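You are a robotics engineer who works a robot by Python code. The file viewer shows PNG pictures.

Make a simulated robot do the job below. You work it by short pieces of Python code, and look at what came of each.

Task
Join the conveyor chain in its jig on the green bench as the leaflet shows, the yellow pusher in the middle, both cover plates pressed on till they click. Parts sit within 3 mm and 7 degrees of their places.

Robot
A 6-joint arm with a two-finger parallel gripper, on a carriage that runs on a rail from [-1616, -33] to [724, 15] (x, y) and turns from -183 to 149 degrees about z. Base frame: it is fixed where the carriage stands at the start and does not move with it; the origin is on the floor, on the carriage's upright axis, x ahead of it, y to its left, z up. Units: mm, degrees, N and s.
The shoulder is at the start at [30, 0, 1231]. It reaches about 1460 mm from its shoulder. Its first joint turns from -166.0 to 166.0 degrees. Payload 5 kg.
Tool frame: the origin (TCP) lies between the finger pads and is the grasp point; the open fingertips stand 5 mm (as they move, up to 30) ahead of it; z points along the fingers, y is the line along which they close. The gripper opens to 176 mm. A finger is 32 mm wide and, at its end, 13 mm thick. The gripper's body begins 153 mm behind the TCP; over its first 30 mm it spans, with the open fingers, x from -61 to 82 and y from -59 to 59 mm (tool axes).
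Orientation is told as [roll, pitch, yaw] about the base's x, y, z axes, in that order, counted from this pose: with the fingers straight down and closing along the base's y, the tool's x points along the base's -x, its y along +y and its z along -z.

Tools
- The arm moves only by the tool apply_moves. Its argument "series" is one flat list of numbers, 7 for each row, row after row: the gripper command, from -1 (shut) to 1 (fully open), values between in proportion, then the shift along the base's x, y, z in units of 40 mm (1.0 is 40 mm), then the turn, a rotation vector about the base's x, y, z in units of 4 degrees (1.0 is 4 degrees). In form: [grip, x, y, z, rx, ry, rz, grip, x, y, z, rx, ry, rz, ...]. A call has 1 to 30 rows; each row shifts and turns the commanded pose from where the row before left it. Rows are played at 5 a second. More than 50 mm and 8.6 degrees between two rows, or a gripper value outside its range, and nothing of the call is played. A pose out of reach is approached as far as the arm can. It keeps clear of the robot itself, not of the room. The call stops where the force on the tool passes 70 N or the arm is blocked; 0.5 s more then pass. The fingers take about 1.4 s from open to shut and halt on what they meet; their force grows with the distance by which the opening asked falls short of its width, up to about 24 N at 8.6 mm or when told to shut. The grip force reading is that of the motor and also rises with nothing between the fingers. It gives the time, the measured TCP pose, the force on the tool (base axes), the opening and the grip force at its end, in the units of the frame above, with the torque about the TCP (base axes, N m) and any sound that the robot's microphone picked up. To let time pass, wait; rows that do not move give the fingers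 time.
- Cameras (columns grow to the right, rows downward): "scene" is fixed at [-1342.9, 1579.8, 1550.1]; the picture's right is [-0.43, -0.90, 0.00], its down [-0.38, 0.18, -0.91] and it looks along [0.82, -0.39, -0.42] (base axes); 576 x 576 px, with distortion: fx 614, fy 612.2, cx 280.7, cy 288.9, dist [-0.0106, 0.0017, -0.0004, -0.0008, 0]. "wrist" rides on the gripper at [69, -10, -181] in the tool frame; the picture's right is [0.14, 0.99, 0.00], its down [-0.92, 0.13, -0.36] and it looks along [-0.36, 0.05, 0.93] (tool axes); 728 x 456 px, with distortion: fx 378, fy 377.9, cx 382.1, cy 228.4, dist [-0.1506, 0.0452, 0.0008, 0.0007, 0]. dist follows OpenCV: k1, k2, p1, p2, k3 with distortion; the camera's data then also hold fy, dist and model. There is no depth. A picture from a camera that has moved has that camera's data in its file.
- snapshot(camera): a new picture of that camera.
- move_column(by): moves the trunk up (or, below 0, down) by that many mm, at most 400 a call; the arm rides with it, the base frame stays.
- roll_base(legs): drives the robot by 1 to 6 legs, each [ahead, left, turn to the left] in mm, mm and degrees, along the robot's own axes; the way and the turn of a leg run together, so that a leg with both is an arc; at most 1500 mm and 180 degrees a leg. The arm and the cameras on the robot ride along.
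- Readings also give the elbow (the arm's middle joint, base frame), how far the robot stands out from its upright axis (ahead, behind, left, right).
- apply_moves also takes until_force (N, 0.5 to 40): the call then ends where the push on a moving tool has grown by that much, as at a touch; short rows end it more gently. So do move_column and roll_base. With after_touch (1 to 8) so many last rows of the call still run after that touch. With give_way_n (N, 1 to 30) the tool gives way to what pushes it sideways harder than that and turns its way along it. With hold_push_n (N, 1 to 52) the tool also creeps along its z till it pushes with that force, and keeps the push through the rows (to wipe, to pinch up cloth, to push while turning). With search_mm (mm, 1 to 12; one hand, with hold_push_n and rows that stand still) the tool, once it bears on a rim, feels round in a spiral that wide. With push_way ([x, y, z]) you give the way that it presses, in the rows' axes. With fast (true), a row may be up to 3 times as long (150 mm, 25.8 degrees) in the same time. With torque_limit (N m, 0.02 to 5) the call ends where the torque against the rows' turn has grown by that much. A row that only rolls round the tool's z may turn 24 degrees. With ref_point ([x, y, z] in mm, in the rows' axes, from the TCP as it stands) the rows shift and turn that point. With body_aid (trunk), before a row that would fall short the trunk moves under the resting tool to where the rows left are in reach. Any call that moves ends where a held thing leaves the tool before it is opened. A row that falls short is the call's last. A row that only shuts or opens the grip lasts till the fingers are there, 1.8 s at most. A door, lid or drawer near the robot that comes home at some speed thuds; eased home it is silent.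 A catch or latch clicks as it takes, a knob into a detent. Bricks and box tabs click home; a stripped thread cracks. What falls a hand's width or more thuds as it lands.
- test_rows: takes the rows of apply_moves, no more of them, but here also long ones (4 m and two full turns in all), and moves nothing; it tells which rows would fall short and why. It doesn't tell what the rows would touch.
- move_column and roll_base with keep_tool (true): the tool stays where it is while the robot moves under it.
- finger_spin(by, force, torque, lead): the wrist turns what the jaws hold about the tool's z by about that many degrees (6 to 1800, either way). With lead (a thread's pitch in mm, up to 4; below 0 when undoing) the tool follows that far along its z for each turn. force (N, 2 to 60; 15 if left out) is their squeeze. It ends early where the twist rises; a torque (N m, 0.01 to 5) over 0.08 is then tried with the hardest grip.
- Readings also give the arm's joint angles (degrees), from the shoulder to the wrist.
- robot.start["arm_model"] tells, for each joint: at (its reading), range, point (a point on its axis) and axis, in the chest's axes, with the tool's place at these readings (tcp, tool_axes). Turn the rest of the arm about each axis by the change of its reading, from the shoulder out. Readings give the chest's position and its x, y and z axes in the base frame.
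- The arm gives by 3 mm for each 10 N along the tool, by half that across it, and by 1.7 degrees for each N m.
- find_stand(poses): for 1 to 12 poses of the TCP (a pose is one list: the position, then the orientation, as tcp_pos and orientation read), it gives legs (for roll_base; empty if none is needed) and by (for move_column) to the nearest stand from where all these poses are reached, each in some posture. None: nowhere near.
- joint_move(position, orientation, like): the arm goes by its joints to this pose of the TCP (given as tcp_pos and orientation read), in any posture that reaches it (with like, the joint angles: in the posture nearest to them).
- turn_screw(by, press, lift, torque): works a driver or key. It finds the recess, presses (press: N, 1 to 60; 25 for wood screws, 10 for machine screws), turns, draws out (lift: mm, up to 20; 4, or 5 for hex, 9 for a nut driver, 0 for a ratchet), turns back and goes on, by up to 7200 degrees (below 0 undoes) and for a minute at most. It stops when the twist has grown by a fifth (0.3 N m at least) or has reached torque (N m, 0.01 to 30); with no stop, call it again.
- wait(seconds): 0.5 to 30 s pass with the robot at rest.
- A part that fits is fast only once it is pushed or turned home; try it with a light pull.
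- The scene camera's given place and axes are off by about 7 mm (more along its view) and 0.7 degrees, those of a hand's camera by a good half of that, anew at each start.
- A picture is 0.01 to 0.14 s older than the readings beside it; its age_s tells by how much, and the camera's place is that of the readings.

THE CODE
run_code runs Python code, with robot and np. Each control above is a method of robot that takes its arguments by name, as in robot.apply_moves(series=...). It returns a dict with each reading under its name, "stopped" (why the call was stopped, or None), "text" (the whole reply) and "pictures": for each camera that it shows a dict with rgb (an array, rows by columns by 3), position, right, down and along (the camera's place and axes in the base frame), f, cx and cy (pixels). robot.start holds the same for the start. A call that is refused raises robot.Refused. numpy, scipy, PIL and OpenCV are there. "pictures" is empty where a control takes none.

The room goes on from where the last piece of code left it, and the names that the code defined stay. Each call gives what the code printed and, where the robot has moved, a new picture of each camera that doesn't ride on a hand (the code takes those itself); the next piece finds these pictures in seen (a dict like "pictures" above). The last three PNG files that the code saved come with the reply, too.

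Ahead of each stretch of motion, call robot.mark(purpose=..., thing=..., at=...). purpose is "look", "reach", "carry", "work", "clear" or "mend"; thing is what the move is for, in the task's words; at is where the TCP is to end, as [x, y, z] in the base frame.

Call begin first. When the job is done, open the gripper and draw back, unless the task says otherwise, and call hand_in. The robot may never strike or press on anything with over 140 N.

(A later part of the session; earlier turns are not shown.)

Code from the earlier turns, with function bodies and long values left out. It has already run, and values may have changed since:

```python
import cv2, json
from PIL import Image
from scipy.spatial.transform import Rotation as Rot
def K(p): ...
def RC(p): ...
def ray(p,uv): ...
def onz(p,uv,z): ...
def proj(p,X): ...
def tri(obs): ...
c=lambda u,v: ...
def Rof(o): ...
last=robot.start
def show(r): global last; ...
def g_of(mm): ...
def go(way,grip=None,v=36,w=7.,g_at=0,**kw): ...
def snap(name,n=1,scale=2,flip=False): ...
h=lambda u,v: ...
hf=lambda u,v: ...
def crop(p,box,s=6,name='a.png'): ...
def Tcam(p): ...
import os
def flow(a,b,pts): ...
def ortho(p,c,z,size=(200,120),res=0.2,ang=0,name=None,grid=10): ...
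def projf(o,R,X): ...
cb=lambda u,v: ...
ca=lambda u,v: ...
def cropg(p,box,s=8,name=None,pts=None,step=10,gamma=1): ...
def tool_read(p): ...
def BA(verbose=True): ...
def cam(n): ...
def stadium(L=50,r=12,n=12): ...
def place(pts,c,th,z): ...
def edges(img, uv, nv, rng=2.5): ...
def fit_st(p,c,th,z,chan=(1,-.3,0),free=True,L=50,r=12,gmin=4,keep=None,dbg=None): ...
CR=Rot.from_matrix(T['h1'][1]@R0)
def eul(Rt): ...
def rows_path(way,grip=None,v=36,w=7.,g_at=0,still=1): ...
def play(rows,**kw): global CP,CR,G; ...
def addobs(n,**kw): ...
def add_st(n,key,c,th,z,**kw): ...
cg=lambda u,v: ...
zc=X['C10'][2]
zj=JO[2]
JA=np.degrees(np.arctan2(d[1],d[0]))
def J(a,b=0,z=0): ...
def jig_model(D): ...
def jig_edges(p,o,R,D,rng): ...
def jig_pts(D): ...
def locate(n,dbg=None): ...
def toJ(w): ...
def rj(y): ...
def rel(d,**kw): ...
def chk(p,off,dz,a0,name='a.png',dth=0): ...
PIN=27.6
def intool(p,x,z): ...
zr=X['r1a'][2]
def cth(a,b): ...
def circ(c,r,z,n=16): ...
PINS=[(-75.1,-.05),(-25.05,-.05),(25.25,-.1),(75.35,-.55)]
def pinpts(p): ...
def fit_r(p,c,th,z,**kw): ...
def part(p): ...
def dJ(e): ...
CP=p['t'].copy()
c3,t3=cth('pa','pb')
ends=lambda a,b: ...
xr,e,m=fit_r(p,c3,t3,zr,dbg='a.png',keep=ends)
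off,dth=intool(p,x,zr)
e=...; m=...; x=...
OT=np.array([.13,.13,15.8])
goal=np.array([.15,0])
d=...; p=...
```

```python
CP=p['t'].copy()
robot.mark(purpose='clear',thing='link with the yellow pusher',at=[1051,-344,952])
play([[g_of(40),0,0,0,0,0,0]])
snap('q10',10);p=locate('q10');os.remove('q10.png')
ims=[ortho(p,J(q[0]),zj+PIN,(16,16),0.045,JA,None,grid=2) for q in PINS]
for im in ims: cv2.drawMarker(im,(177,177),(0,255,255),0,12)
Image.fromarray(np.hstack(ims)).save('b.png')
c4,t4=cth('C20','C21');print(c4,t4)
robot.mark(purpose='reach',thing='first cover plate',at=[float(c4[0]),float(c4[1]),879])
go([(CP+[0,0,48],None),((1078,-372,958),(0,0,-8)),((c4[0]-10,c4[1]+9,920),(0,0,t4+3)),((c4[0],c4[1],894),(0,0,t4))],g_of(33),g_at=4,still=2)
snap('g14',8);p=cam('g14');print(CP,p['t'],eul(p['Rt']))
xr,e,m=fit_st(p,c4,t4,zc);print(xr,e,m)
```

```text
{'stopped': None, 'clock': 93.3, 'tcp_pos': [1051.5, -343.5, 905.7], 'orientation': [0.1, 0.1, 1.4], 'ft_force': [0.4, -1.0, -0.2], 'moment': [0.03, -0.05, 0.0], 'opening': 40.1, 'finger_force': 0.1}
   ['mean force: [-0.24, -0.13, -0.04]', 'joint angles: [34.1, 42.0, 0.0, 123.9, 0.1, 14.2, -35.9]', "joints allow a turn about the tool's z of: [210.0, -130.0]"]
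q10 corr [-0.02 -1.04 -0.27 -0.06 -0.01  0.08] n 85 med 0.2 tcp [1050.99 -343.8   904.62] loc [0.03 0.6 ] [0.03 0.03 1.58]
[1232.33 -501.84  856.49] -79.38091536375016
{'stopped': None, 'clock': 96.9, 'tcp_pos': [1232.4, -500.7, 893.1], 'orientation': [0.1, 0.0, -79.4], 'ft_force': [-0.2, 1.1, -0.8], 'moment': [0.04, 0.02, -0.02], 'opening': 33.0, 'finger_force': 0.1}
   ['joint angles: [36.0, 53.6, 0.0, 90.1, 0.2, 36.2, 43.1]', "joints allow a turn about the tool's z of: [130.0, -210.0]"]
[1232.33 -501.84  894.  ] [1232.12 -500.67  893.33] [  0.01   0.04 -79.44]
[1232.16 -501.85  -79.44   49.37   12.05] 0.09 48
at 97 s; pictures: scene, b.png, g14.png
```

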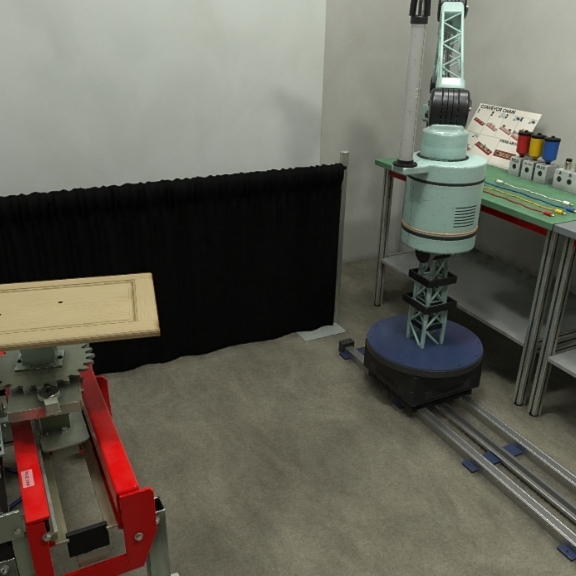

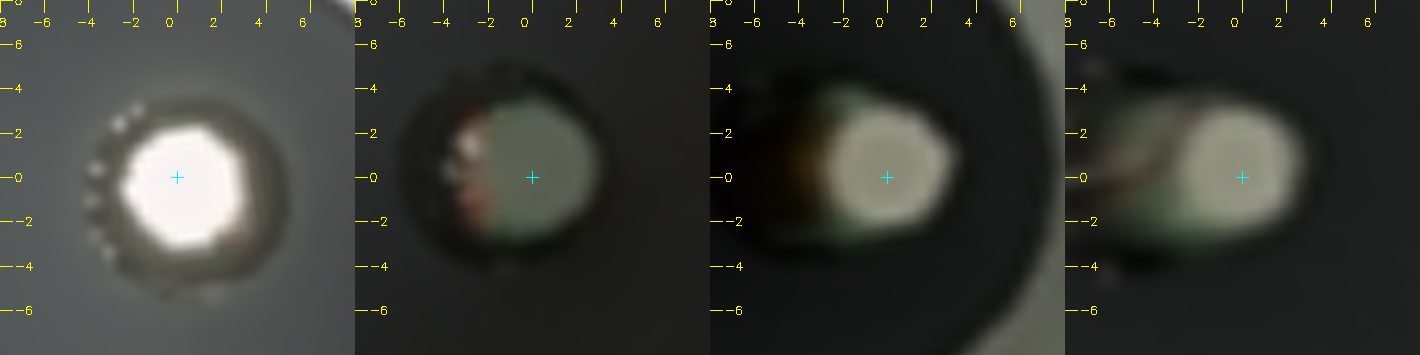

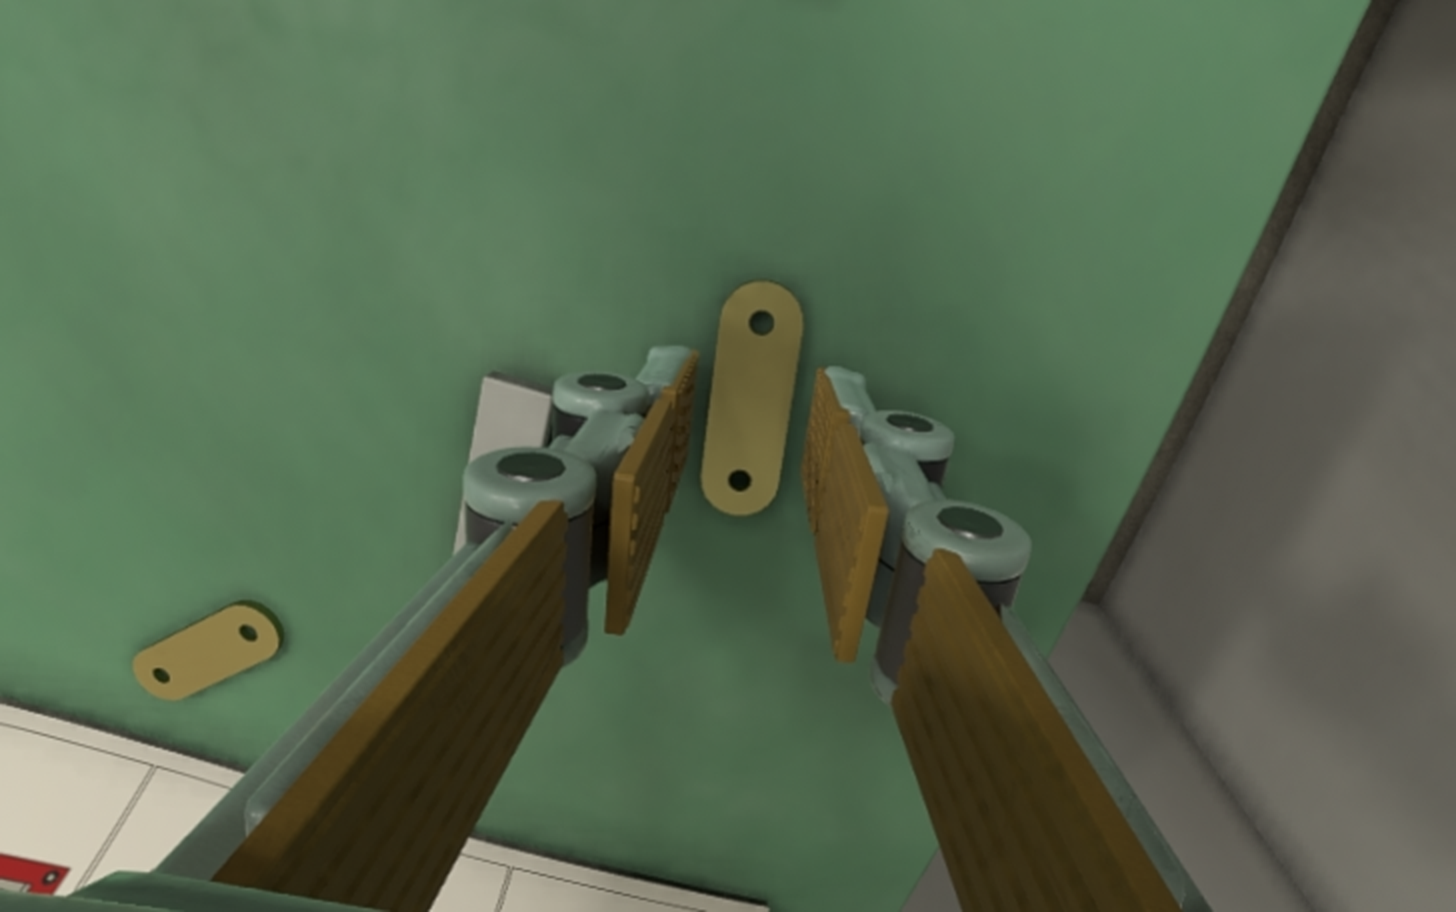

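```python
PINS=[(-74.85,-.45),(-24.95,.35),(25.35,.55),(75.3,.45)]
go([((*(CP[:2]+(xr[:2]-p['t'][:2])*.7),884),None)],v=10,still=0)
rel((0,0,-9),v=1.2,still=0,until_force=2.5)
play([[g_of(12),0,0,.4/40,0,0,0]]+[[g_of(12),0,0,0,0,0,0]]*3)
snap('g15',8);p=cam('g15');os.remove('g15.png');print(CP,p['t'],eul(p['Rt']))
x,e,m=fit_st(p,p['t'],t4,zc,dbg='b.png');print(x,e,m);off,dth=intool(p,x,zc);print(off,dth)
if 22<last['opening']<26 and np.abs(off[:2]).max()<2.5:
    CP=p['t']+[0,0,.4]
    robot.mark(purpose='carry',thing='first cover plate',at=[float(v) for v in J(50.3,.5,915)])
    tgt=J(50.3+off[0],.5-off[1],zj+PIN+26+5)
    go([(CP+[-2,2,28],None),((1200,-460,945),(0,0,-58)),(tgt+[10,-8,18],(0,0,JA-2)),(tgt,(0,0,JA-.2))],v=28,still=3)
    snap('c1',8);p=locate('c1');print(CP)
    x,e,m=fit_st(p,p['t'],JA,p['t'][2]-22.2,chan=(1,0,-1),dbg='a.png');print(toJ(x),x,e,m,intool(p,x,p['t'][2]-22.2))
```

```text
{'stopped': None, 'clock': 98.0, 'tcp_pos': [1230.7, -500.9, 884.9], 'orientation': [0.2, -0.1, -79.4], 'ft_force': [0.2, -0.6, -0.5], 'moment': [0.06, -0.01, -0.02], 'opening': 33.0, 'finger_force': 0.0}
   ['joint angles: [36.2, 54.3, 0.0, 90.1, 0.3, 35.5, 42.7]', "joints allow a turn about the tool's z of: [130.0, -210.0]"]
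{'stopped': "stopped in row 8: the force on the tool changed by as much as was asked; the commanded pose now lies on the row's line, as far along as the tool got", 'clock': 100.1, 'tcp_pos': [1232.3, -502.3, 878.1], 'orientation': [0.2, -0.1, -79.4], 'ft_force': [-0.5, 0.2, 0.0], 'moment': [0.0, 0.01, 0.0], 'opening': 33.0, 'finger_force': 0.0}
   ['joint angles: [36.1, 54.7, 0.0, 90.0, 0.3, 35.2, 42.8]', "joints allow a turn about the tool's z of: [130.0, -210.0]", "stopped in row 8: the force on the tool changed by as much as was asked; the commanded pose now lies on the row's line, as far along as the tool got"]
{'stopped': None, 'clock': 101.5, 'tcp_pos': [1233.3, -502.6, 879.4], 'orientation': [0.2, -0.1, -79.4], 'ft_force': [-0.7, -0.3, -0.4], 'moment': [0.01, -0.01, -0.01], 'opening': 23.8, 'finger_force': 23.5}
   ['mean force: [-0.12, -0.08, -0.18]', 'joint angles: [36.2, 54.7, 0.0, 90.0, 0.3, 35.2, 42.8]', "joints allow a turn about the tool's z of: [130.0, -210.0]"]
[1232.3 -502.3  878.5] [1232.7  -503.44  878.98] [  0.14  -0.03 -79.5 ]
[1232.83 -503.01  -79.23   49.9    11.89] 0.11 44
[ 0.41  0.16 22.55] 0.2663569960497938
{'stopped': None, 'clock': 105.3, 'tcp_pos': [1101.6, -340.0, 927.8], 'orientation': [0.2, 0.5, 1.0], 'ft_force': [0.2, 0.5, 0.0], 'moment': [0.0, 0.07, 0.0], 'opening': 23.8, 'finger_force': 23.7}
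   ['joint angles: [31.4, 41.6, 0.0, 118.3, -0.3, 20.6, -32.4]', "joints allow a turn about the tool's z of: [200.0, -140.0]"]
c1 corr [ 0.04 -0.5  -0.15 -0.04 -0.01  0.01] n 57 med 0.21 tcp [1101.17 -340.68  926.95] loc [50.27  2.57] [0.13 0.45 1.15]
[1101.67 -342.89  926.79]
[49.44  2.66] [1100.34 -340.61    1.39   50.15   11.83] 0.12 33 (array([ 0.65,  0.04, 22.21]), np.float64(0.24305493290740654))
at 105 s; pictures: scene, b.png, c1.png, a.png
```

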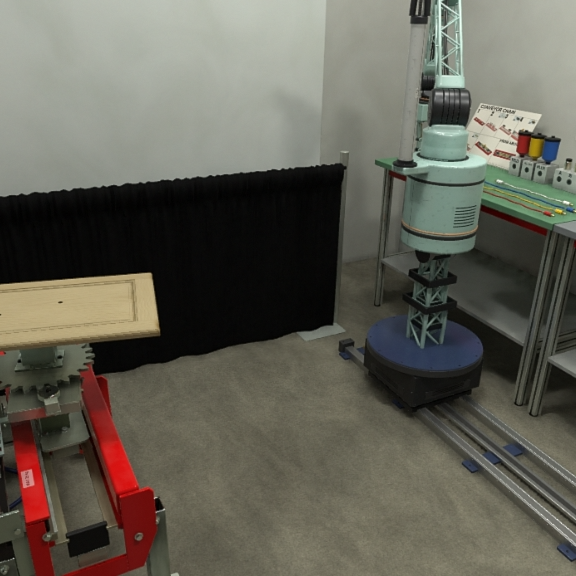

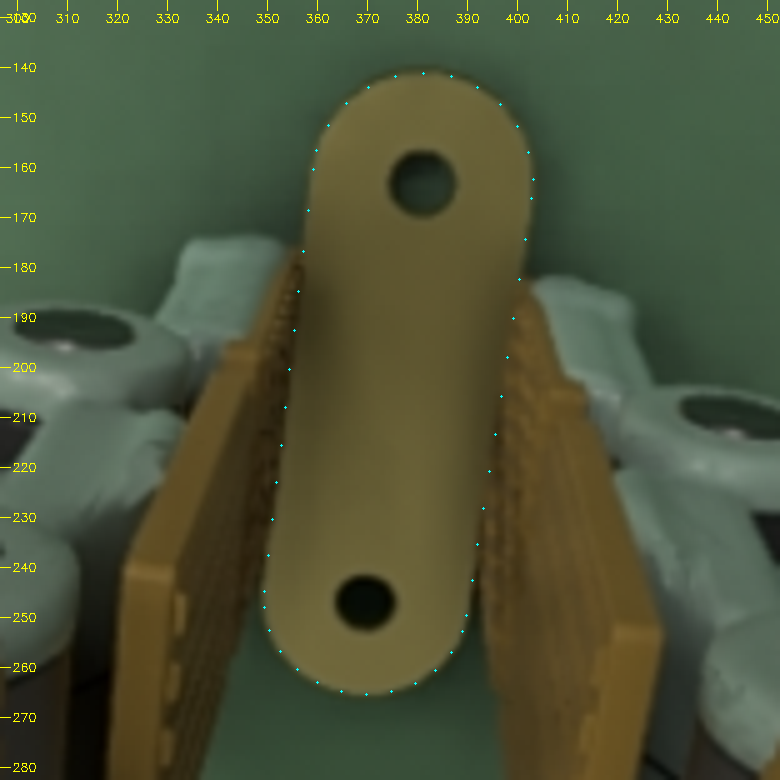

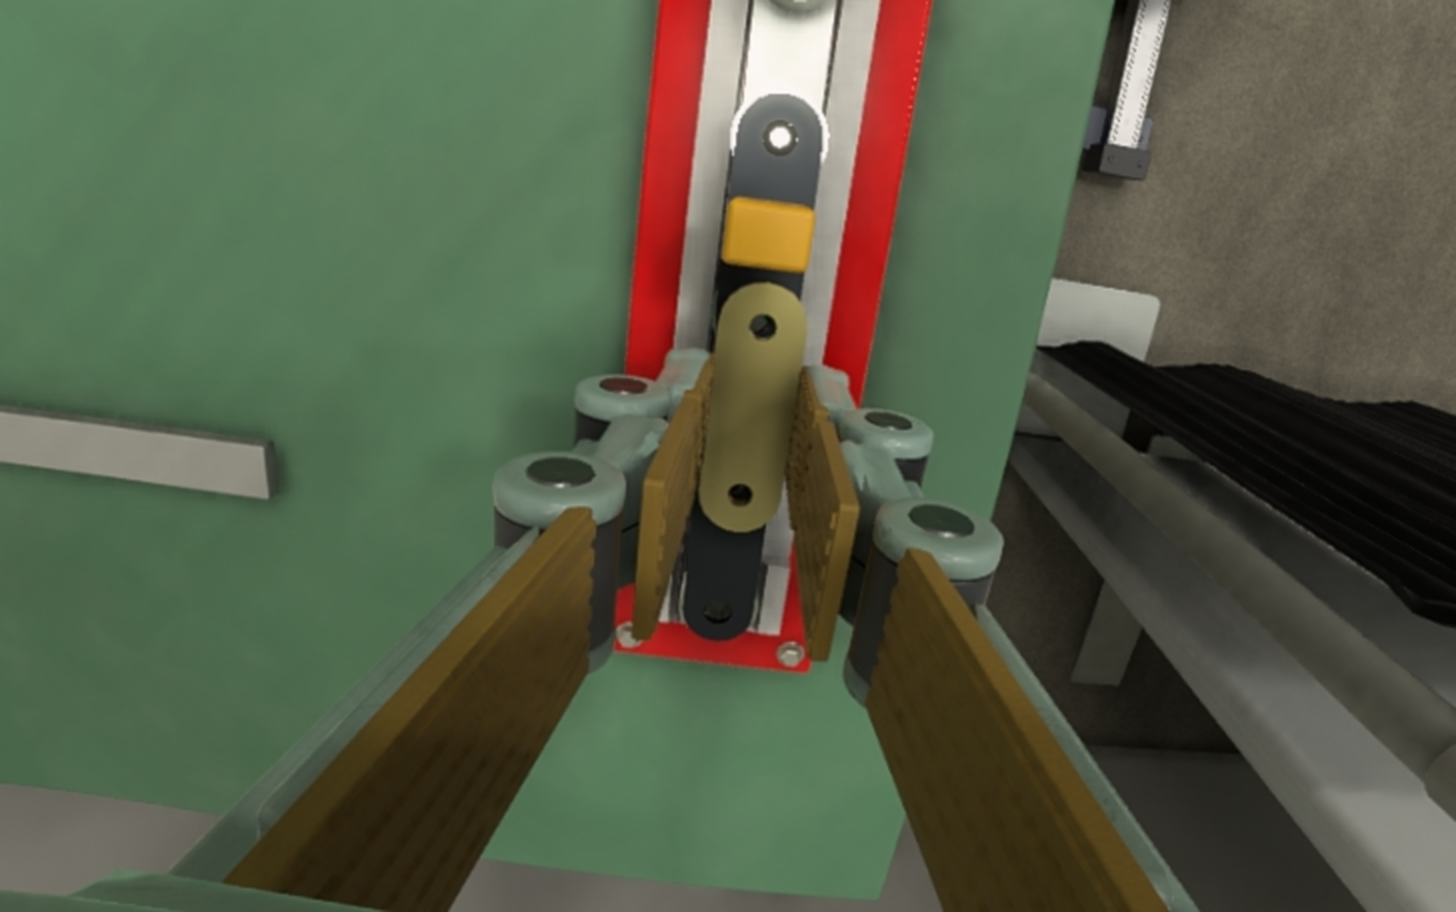

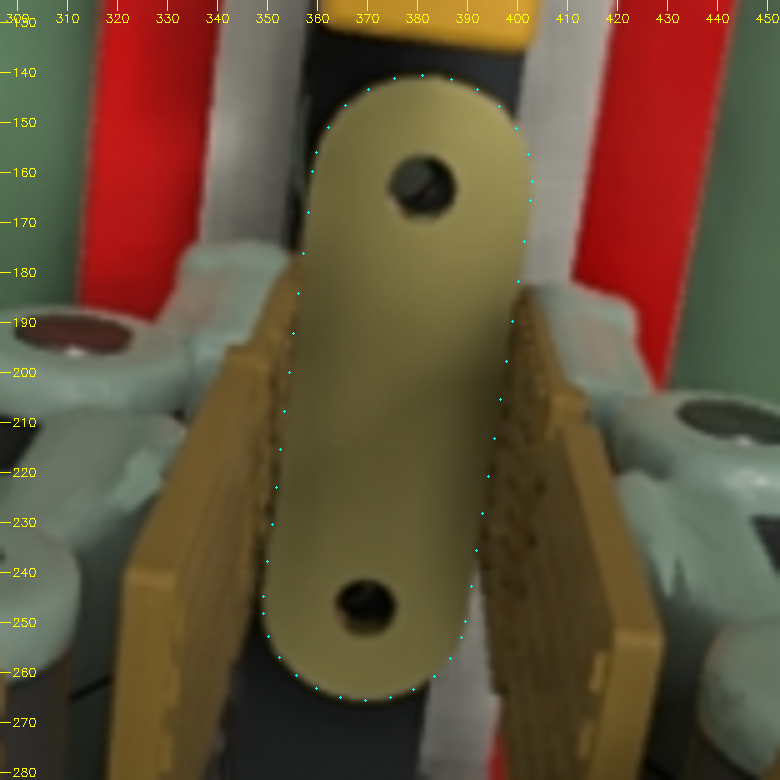

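```python
OT=np.array([.55,.1,22.4]);goal=np.array([50.3,.5]);d=dJ(goal-part(p))*.8
go([(CP+d+[0,0,-3.5],Rot.from_euler('xyz',[-.05,-.3,-.1],degrees=True)*CR)],v=2.5,still=3)
snap('c2',8);p=locate('c2');os.remove('c2.png');print(part(p),'bottom over tips',p['t'][2]-26.2-zj-PIN)
_=cropg(p,(335,50,425,275),6,'a.png',pinpts(p),gamma=.8)
```

```text
{'stopped': None, 'clock': 106.4, 'tcp_pos': [1102.1, -343.9, 923.8], 'orientation': [0.0, 0.1, 1.0], 'ft_force': [0.4, -0.9, -0.9], 'moment': [-0.03, -0.03, 0.0], 'opening': 23.8, 'finger_force': 23.3}
   ['joint angles: [31.7, 41.9, 0.0, 118.3, 0.0, 19.8, -32.9]', "joints allow a turn about the tool's z of: [200.0, -140.0]"]
c2 corr [-0.08 -0.82 -0.53 -0.05  0.01  0.  ] n 57 med 0.23 tcp [1102.13 -344.26  923.03] loc [51.14 -1.04] [-0.16  0.05  1.13]
[50.57 -1.  ] bottom over tips 1.0386737476717585
at 106 s; pictures: scene, a.png
```

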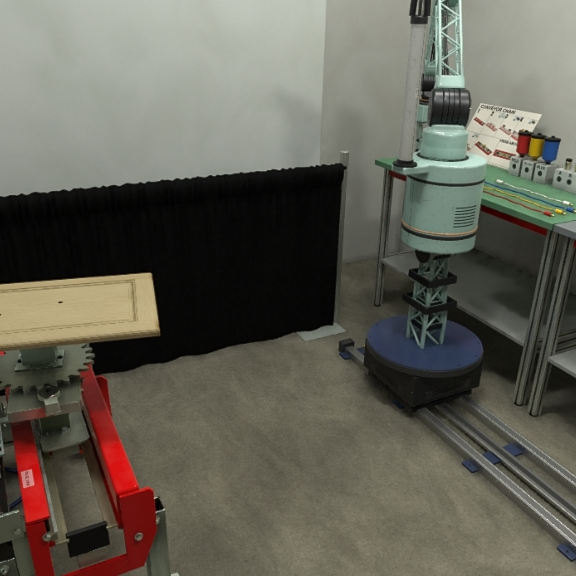

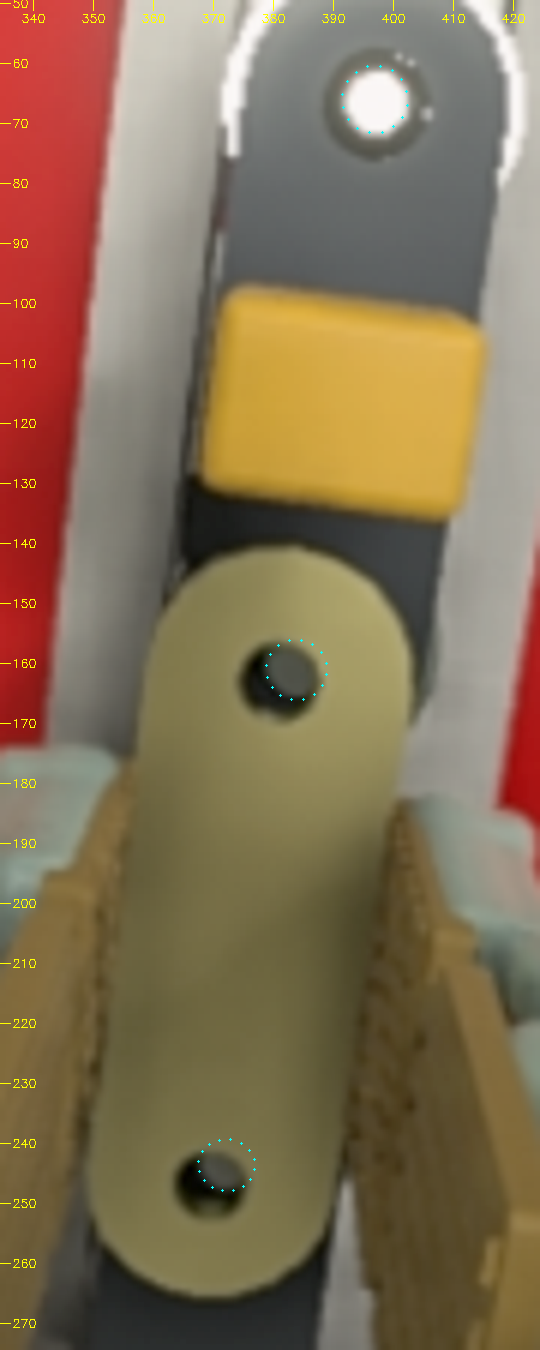

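```python
d=dJ(goal-part(p))*.9
go([(CP+d,None)],still=3)
snap('c3',8);p=locate('c3');os.remove('c3.png');print(CP,part(p),'bottom over tips',p['t'][2]-26.2-zj-PIN)
if np.abs(goal-part(p)).max()<.55:
    rel((0,0,-10),v=1,still=0,until_force=5)
    snap('c4',8);p=locate('c4');os.remove('c4.png');print(CP,part(p),'bottom over tips',p['t'][2]-26.2-zj-PIN)
_=cropg(p,(335,50,425,275),6,'a.png',pinpts(p),gamma=.8)
```

```text
{'stopped': None, 'clock': 107.0, 'tcp_pos': [1100.6, -342.7, 924.4], 'orientation': [-0.1, 0.0, 1.0], 'ft_force': [-0.2, -0.4, -1.6], 'moment': [-0.04, -0.03, 0.03], 'opening': 23.8, 'finger_force': 24.0}
   ['joint angles: [31.7, 41.8, 0.0, 118.5, -0.1, 19.6, -32.8]', "joints allow a turn about the tool's z of: [200.0, -140.0]"]
c3 corr [ 0.35 -0.47 -0.27 -0.04 -0.06  0.08] n 57 med 0.2 tcp [1101.01 -344.18  924.21] loc [50.03 -0.93] [-0.01 -0.08  1.02]
[1102.04 -343.31  923.29] [49.51 -0.83] bottom over tips 2.2215549784067647
at 107 s; pictures: scene, a.png
```

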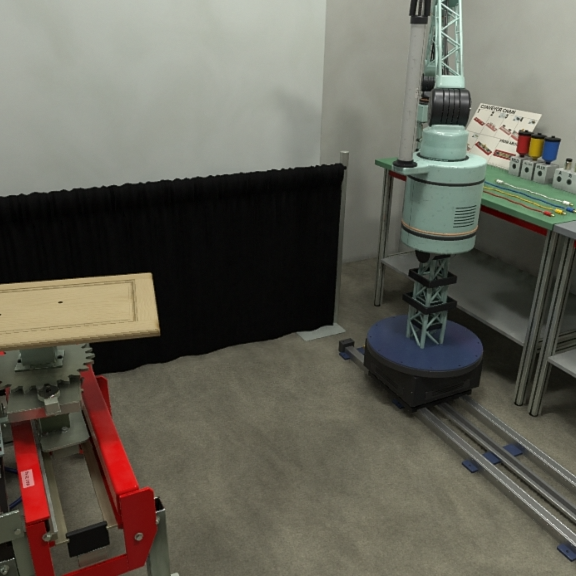

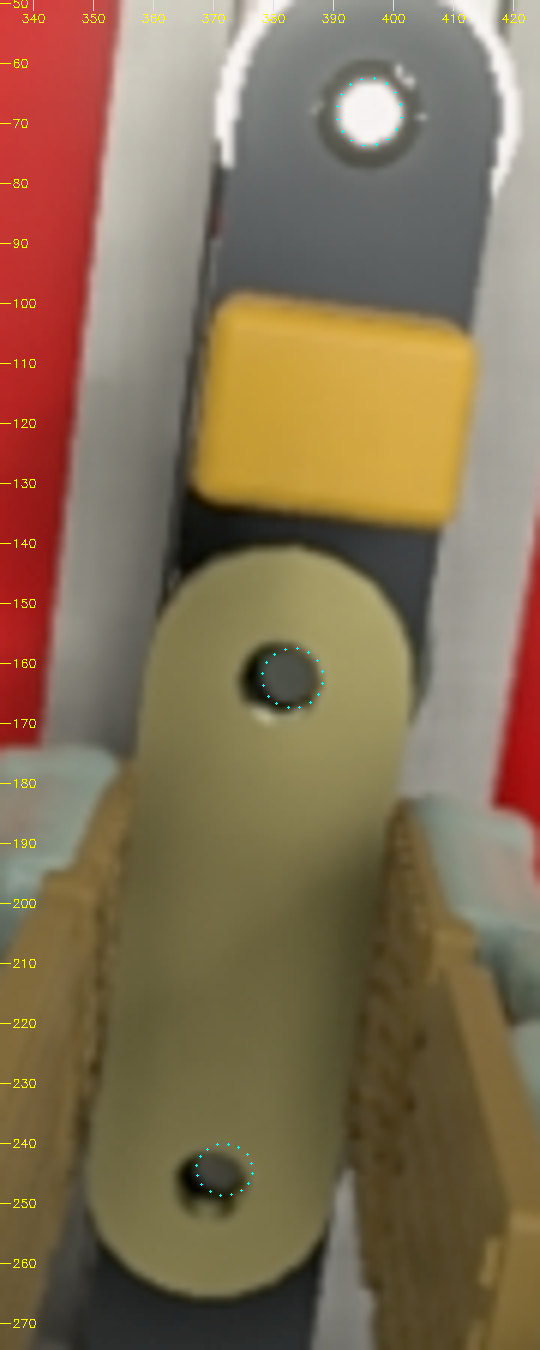

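```python
go([(CP+[.1,.6,-.8],None)],still=4)
snap('c3',8);p=locate('c3');os.remove('c3.png');print(CP,part(p),'bottom over tips',p['t'][2]-26.2-zj-PIN)
if np.linalg.norm(goal-part(p))<.7:
    rel((0,0,-10),v=1,still=0,until_force=5)
    snap('c4',8);p=locate('c4');os.remove('c4.png');print(CP,part(p),'bottom over tips',p['t'][2]-26.2-zj-PIN)
_=cropg(p,(335,50,425,275),6,'a.png',pinpts(p),gamma=.8)
```

```text
{'stopped': None, 'clock': 107.5, 'tcp_pos': [1100.2, -342.7, 922.8], 'orientation': [-0.1, 0.0, 1.0], 'ft_force': [-0.1, 0.2, -0.1], 'moment': [-0.02, -0.01, 0.03], 'opening': 23.8, 'finger_force': 23.4}
   ['joint angles: [31.6, 42.0, 0.0, 118.5, -0.2, 19.6, -32.7]', "joints allow a turn about the tool's z of: [200.0, -140.0]"]
c3 corr [ 0.31 -1.02 -0.19 -0.06 -0.04 -0.01] n 55 med 0.2 tcp [1101.54 -343.34  922.42] loc [50.58 -0.11] [-0.09  0.02  1.13]
[1102.14 -342.71  922.49] [50.02 -0.04] bottom over tips 0.43083761420998457
{'stopped': "stopped in row 11: the force on the tool changed by as much as was asked; the commanded pose now lies on the row's line, as far along as the tool got", 'clock': 110.2, 'tcp_pos': [1101.8, -341.2, 916.3], 'orientation': [0.0, 0.0, 1.0], 'ft_force': [0.2, -0.2, -2.7], 'moment': [-0.02, -0.04, -0.01], 'opening': 23.8, 'finger_force': 23.9}
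   ['joint angles: [31.6, 42.5, 0.0, 118.6, -0.1, 18.9, -32.7]', "joints allow a turn about the tool's z of: [200.0, -140.0]", 'heard: snap', "stopped in row 11: the force on the tool changed by as much as was asked; the commanded pose now lies on the row's line, as far along as the tool got"]
c4 corr [ 0.04 -1.1   0.01 -0.06 -0.01  0.03] n 55 med 0.2 tcp [1101.36 -342.68  915.72] loc [50.41  0.56] [-0.17 -0.04  1.09]
[1101.8 -341.2  916.3] [49.88  0.6 ] bottom over tips -6.265196091938243
at 110 s; pictures: scene, a.png
```

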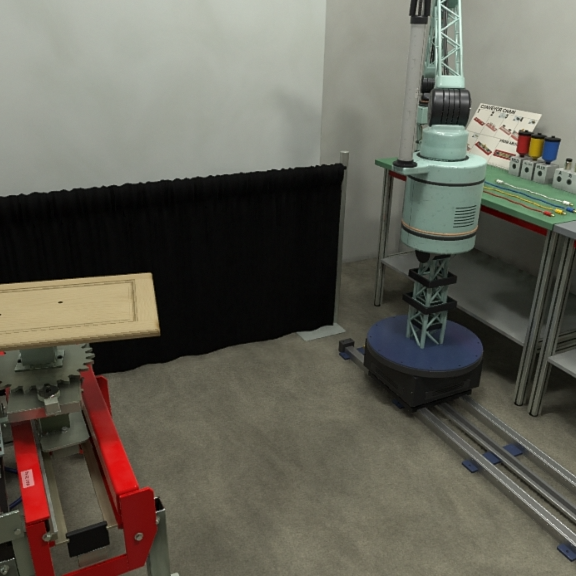

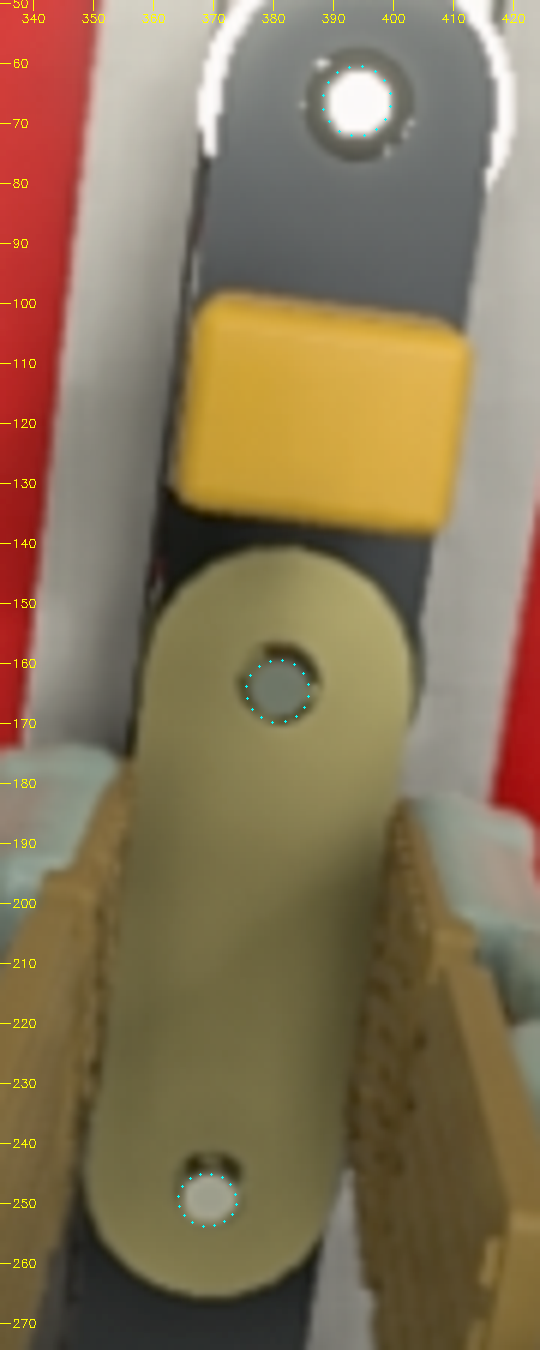

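```python
robot.mark(purpose='work',thing='first cover plate',at=[1101.4,-342.7,915])
rel((0,0,-7),v=1,still=0,until_force=14)
snap('c5',8);p=locate('c5');os.remove('c5.png');print(CP,part(p),'bottom over tips',p['t'][2]-26.2-zj-PIN)
_=cropg(p,(335,50,425,275),6,'a.png',pinpts(p),gamma=.8)
```

```text
{'stopped': "stopped in row 6: the force on the tool changed by as much as was asked; the commanded pose now lies on the row's line, as far along as the tool got", 'clock': 112.0, 'tcp_pos': [1102.0, -341.4, 916.3], 'orientation': [0.0, 0.0, 1.0], 'ft_force': [0.5, -1.3, 0.8], 'moment': [0.01, -0.04, 0.01], 'opening': 23.8, 'finger_force': 23.4}
   ['joint angles: [31.6, 42.5, 0.0, 118.5, 0.0, 18.9, -32.9]', "joints allow a turn about the tool's z of: [200.0, -140.0]", "stopped in row 6: the force on the tool changed by as much as was asked; the commanded pose now lies on the row's line, as far along as the tool got"]
c5 corr [ 0.04 -1.08 -0.08 -0.06 -0.01  0.03] n 55 med 0.2 tcp [1101.58 -342.86  915.62] loc [50.63  0.37] [-0.14 -0.08  1.09]
[1102.  -341.4  916.3] [50.11  0.42] bottom over tips -6.369034583184522
at 112 s; pictures: scene, a.png
```

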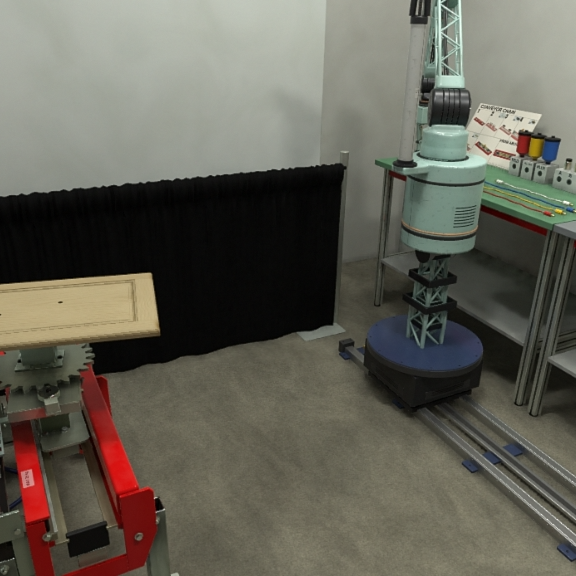

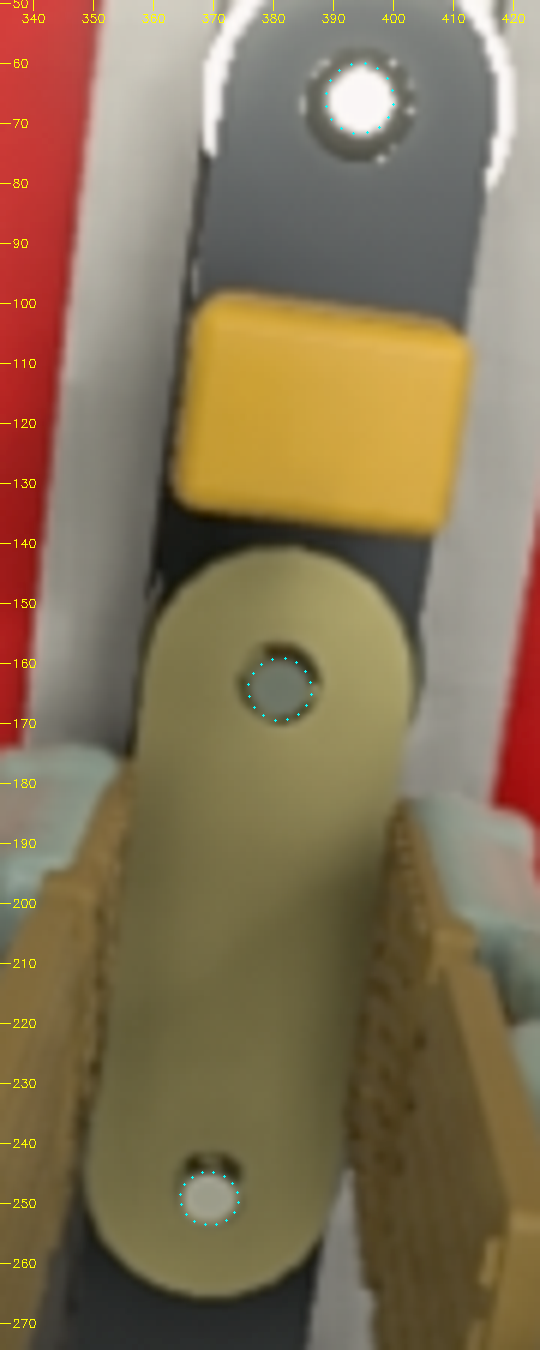

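```python
rel((0,0,2.2),v=2.5,still=4)
snap('c6',8);p=locate('c6');os.remove('c6.png')
A=cropg(cam('c5'),(335,50,425,275),5,None,pinpts(cam('c5')),gamma=.8);B=cropg(p,(335,50,425,275),5,None,pinpts(p),gamma=.8)
Image.fromarray(np.hstack([A,B])).save('a.png')
rel((0,0,-7),v=1,still=0,until_force=8)
snap('c7',8);p=locate('c7');os.remove('c7.png');print(CP,part(p),'bottom over tips',p['t'][2]-26.2-zj-PIN)
```

```text
{'stopped': None, 'clock': 112.4, 'tcp_pos': [1100.9, -343.3, 917.4], 'orientation': [0.0, 0.0, 1.0], 'ft_force': [0.6, 0.3, -3.4], 'moment': [-0.03, -0.06, 0.01], 'opening': 23.8, 'finger_force': 23.6}
   ['joint angles: [31.6, 42.4, 0.0, 118.5, -0.1, 19.0, -32.8]', "joints allow a turn about the tool's z of: [200.0, -140.0]"]
c6 corr [-0.31 -0.23 -0.84 -0.02  0.04  0.07] n 57 med 0.2 tcp [1101.41 -342.96  916.51] loc [50.45  0.28] [-0.01 -0.04  1.05]
{'stopped': "stopped in row 8: the force on the tool changed by as much as was asked; the commanded pose now lies on the row's line, as far along as the tool got", 'clock': 114.4, 'tcp_pos': [1102.3, -342.2, 916.9], 'orientation': [0.0, 0.0, 1.0], 'ft_force': [0.7, 0.3, 0.5], 'moment': [0.07, -0.06, -0.02], 'opening': 23.8, 'finger_force': 23.6}
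   ['joint angles: [31.6, 42.5, 0.0, 118.5, 0.0, 19.0, -32.8]', "joints allow a turn about the tool's z of: [200.0, -140.0]", "stopped in row 8: the force on the tool changed by as much as was asked; the commanded pose now lies on the row's line, as far along as the tool got"]
c7 corr [-0.18 -0.61 -1.19 -0.05  0.02  0.11] n 57 med 0.21 tcp [1101.68 -343.27  915.69] loc [50.72 -0.03] [-0.11  0.01  1.04]
[1102.3 -342.2  916.9] [50.17  0.03] bottom over tips -6.29653493786666
at 114 s; pictures: scene, a.png
```

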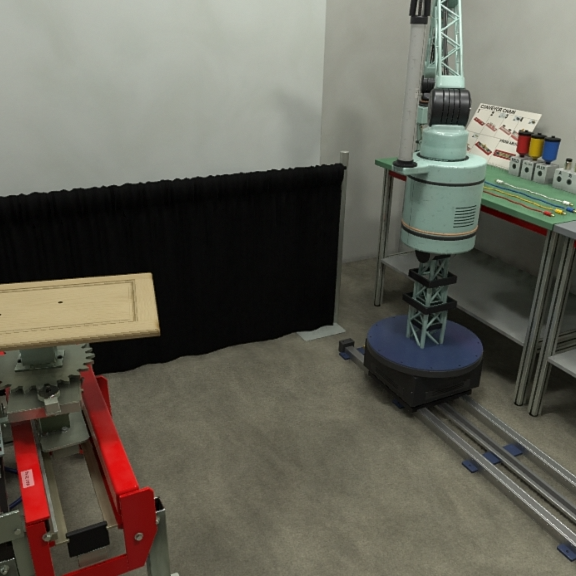

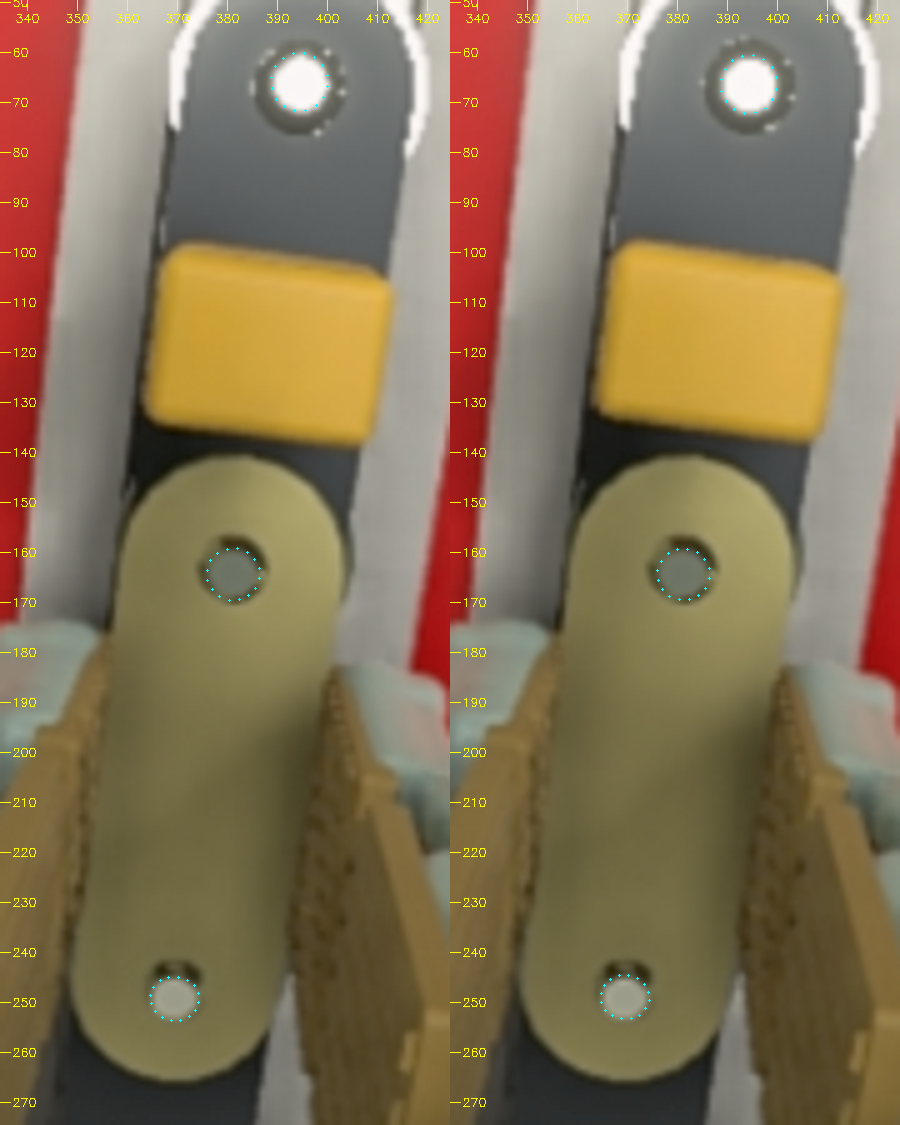

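```python
CP=p['t'].copy()
robot.mark(purpose='clear',thing='first cover plate',at=[1101.7,-343.3,945])
play([[g_of(34),0,0,0,0,0,0]])
c5,t5=cth('C10','C11');print(c5,t5)
robot.mark(purpose='reach',thing='second cover plate',at=[float(c5[0]),float(c5[1]),879])
go([(CP+[0,0,25],None),((1100,-375,950),(0,0,5)),((c5[0]+2,c5[1]+18,920),(0,0,t5-2)),((c5[0],c5[1],894),(0,0,t5))],g_of(34),still=2)
snap('g16',8);p=cam('g16');print(CP,p['t'],eul(p['Rt']))
xr,e,m=fit_st(p,c5,t5,zc);print(xr,e,m)
```

```text
{'stopped': None, 'clock': 115.2, 'tcp_pos': [1101.5, -340.7, 916.0], 'orientation': [0.0, -0.1, 1.0], 'ft_force': [0.3, 0.1, -0.5], 'moment': [-0.01, -0.01, 0.0], 'opening': 33.8, 'finger_force': 0.1}
   ['mean force: [-0.05, -0.63, -0.03]', 'joint angles: [31.6, 42.5, 0.0, 118.7, 0.1, 18.8, -32.9]', "joints allow a turn about the tool's z of: [200.0, -140.0]"]
[1065.14 -660.51  856.44] 44.29262953987656
{'stopped': None, 'clock': 118.1, 'tcp_pos': [1066.2, -656.4, 895.2], 'orientation': [0.3, 0.2, 44.4], 'ft_force': [0.1, -0.8, 0.2], 'moment': [0.02, -0.01, 0.02], 'opening': 33.8, 'finger_force': 0.1}
   ['joint angles: [51.2, 53.1, 0.0, 91.6, -0.6, 35.6, -95.3]', "joints allow a turn about the tool's z of: [260.0, -70.0]"]
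[1065.14 -660.51  894.  ] [1066.02 -657.43  895.14] [ 0.2   0.29 44.33]
[1065.69 -659.     44.22   49.51   12.1 ] 0.09 48
at 118 s; pictures: scene, g16.png
```

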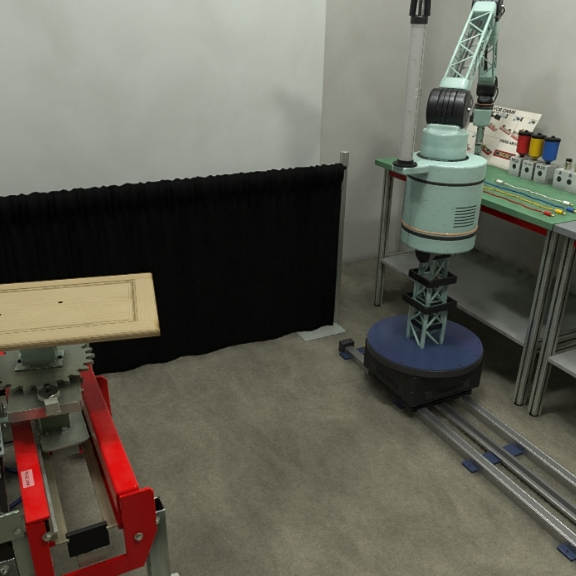

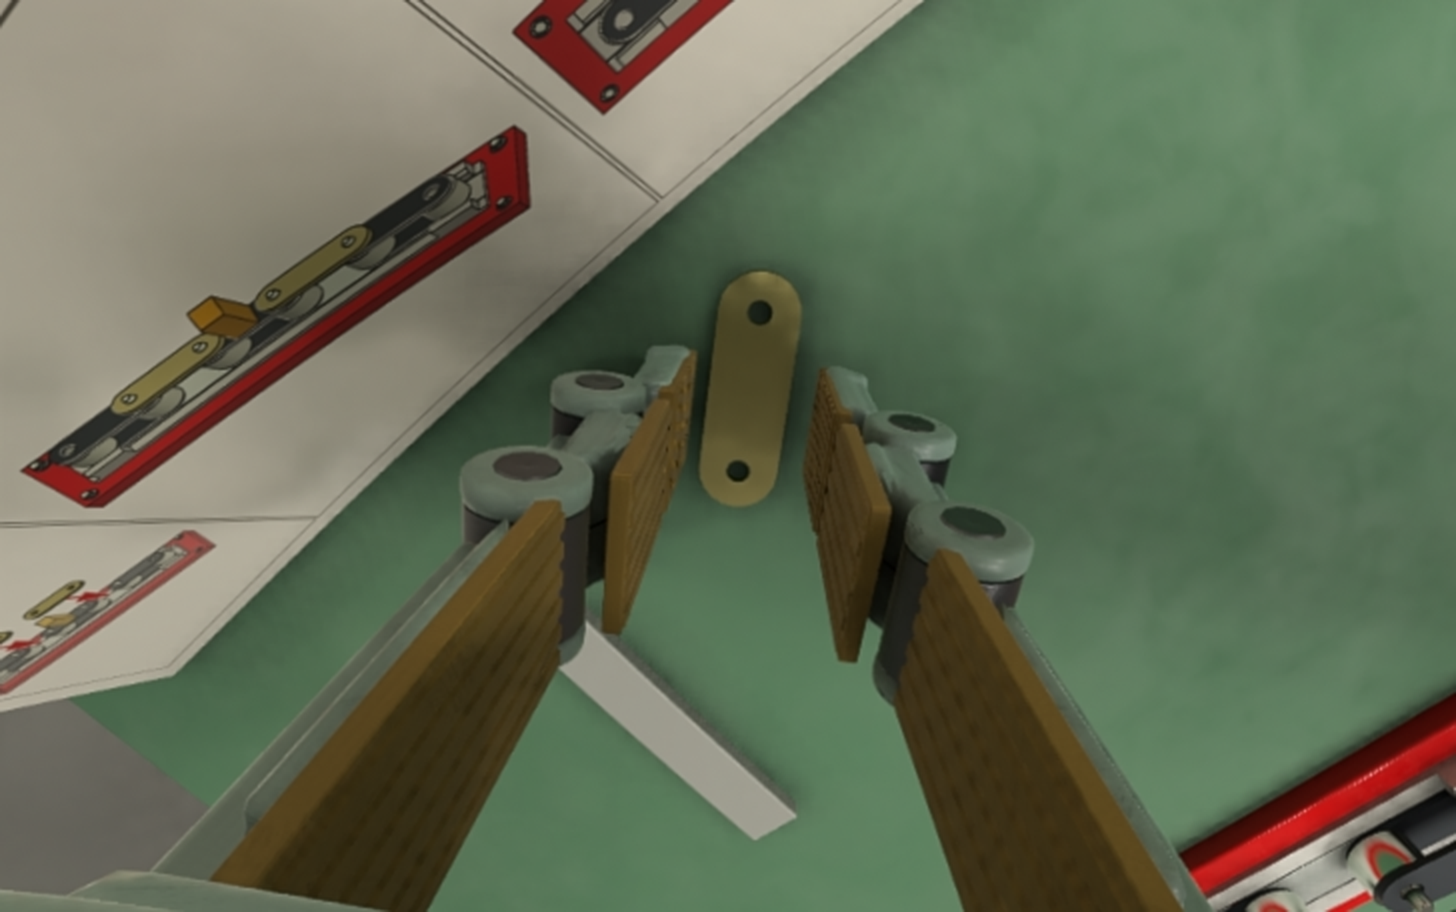

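```python
go([((*(CP[:2]+(xr[:2]-p['t'][:2])*.4),883.5),None)],v=10,still=0)
rel((0,0,-9),v=1.2,still=0,until_force=2.5)
play([[g_of(12),0,0,.3/40,0,0,0]]+[[g_of(12),0,0,0,0,0,0]]*3)
snap('g17',8);p=cam('g17');os.remove('g17.png');print(CP,p['t'],eul(p['Rt']))
x,e,m=fit_st(p,p['t'],t5,zc,dbg='b.png');print(x,e,m);off,dth=intool(p,x,zc);print(off,dth)
if 22<last['opening']<26 and np.abs(off[:2]).max()<2.5:
    CP=p['t']+[0,0,.3]
    robot.mark(purpose='carry',thing='second cover plate',at=[float(v) for v in J(-49.9,0,915.7)])
    tgt=J(-50.2+off[0],-.5-off[1],zj+PIN+26+5)
    go([(CP+[-1,4,28],None),((1048,-580,940),(0,0,34)),(tgt+[-2,-14,20],(0,-.1,JA+2)),(tgt,(0,-.1,JA+.5))],v=30,still=4)
    snap('c8',8);p=locate('c8');print(CP)
    x,e,m=fit_st(p,p['t'],JA,p['t'][2]-22.3,chan=(1,0,-1));print(toJ(x),x,e,m,intool(p,x,p['t'][2]-22.3))
    _=cropg(p,(335,125,425,350),6,'a.png',pinpts(p),gamma=.8)
```

```text
{'stopped': None, 'clock': 119.1, 'tcp_pos': [1063.5, -659.9, 885.0], 'orientation': [0.2, 0.5, 44.2], 'ft_force': [0.2, 0.1, -0.6], 'moment': [-0.04, -0.02, -0.01], 'opening': 33.8, 'finger_force': 0.0}
   ['joint angles: [51.3, 53.8, 0.0, 91.5, -0.7, 34.9, -95.2]', "joints allow a turn about the tool's z of: [260.0, -70.0]"]
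{'stopped': "stopped in row 6: the force on the tool changed by as much as was asked; the commanded pose now lies on the row's line, as far along as the tool got", 'clock': 120.8, 'tcp_pos': [1064.6, -660.5, 879.7], 'orientation': [0.2, 0.5, 44.2], 'ft_force': [0.0, 0.6, 0.5], 'moment': [0.0, 0.01, -0.02], 'opening': 33.8, 'finger_force': 0.0}
   ['joint angles: [51.3, 54.1, 0.0, 91.5, -0.7, 34.5, -95.2]', "joints allow a turn about the tool's z of: [260.0, -70.0]", "stopped in row 6: the force on the tool changed by as much as was asked; the commanded pose now lies on the row's line, as far along as the tool got"]
{'stopped': None, 'clock': 122.2, 'tcp_pos': [1064.5, -660.5, 879.7], 'orientation': [0.2, 0.5, 44.2], 'ft_force': [-0.6, -0.5, -0.3], 'moment': [0.02, -0.01, -0.01], 'opening': 23.9, 'finger_force': 23.3}
   ['mean force: [-0.05, 0.34, -0.28]', 'joint angles: [51.3, 54.1, 0.0, 91.5, -0.7, 34.6, -95.2]', "joints allow a turn about the tool's z of: [260.0, -70.0]"]
[1064.6 -660.5  880. ] [1063.96 -660.35  879.92] [ 0.19  0.33 44.29]
[1064.13 -659.94   44.26   49.87   12.  ] 0.09 39
[-0.55  0.1  23.48] -0.020491445525536278
{'stopped': None, 'clock': 125.3, 'tcp_pos': [999.3, -344.9, 927.9], 'orientation': [0.0, 0.1, 1.9], 'ft_force': [-1.0, 0.3, -0.4], 'moment': [0.04, -0.05, 0.01], 'opening': 23.9, 'finger_force': 23.8}
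   ['joint angles: [37.1, 38.6, 0.0, 129.0, 0.5, 12.5, -39.7]', "joints allow a turn about the tool's z of: [210.0, -130.0]"]
c8 corr [-0.09 -0.88 -0.66 -0.06 -0.04  0.04] n 77 med 0.11 tcp [ 999.59 -345.48  927.59] loc [-51.4    0.08] [ 0.06 -0.04  1.94]
[1000.26 -346.15  926.79]
[-51.29   0.13] [ 999.7  -345.43    2.     50.43   11.81] 0.13 28 (array([-0.1 ,  0.03, 22.3 ]), np.float64(0.05232729301866024))
at 125 s; pictures: scene, b.png, c8.png, a.png
```

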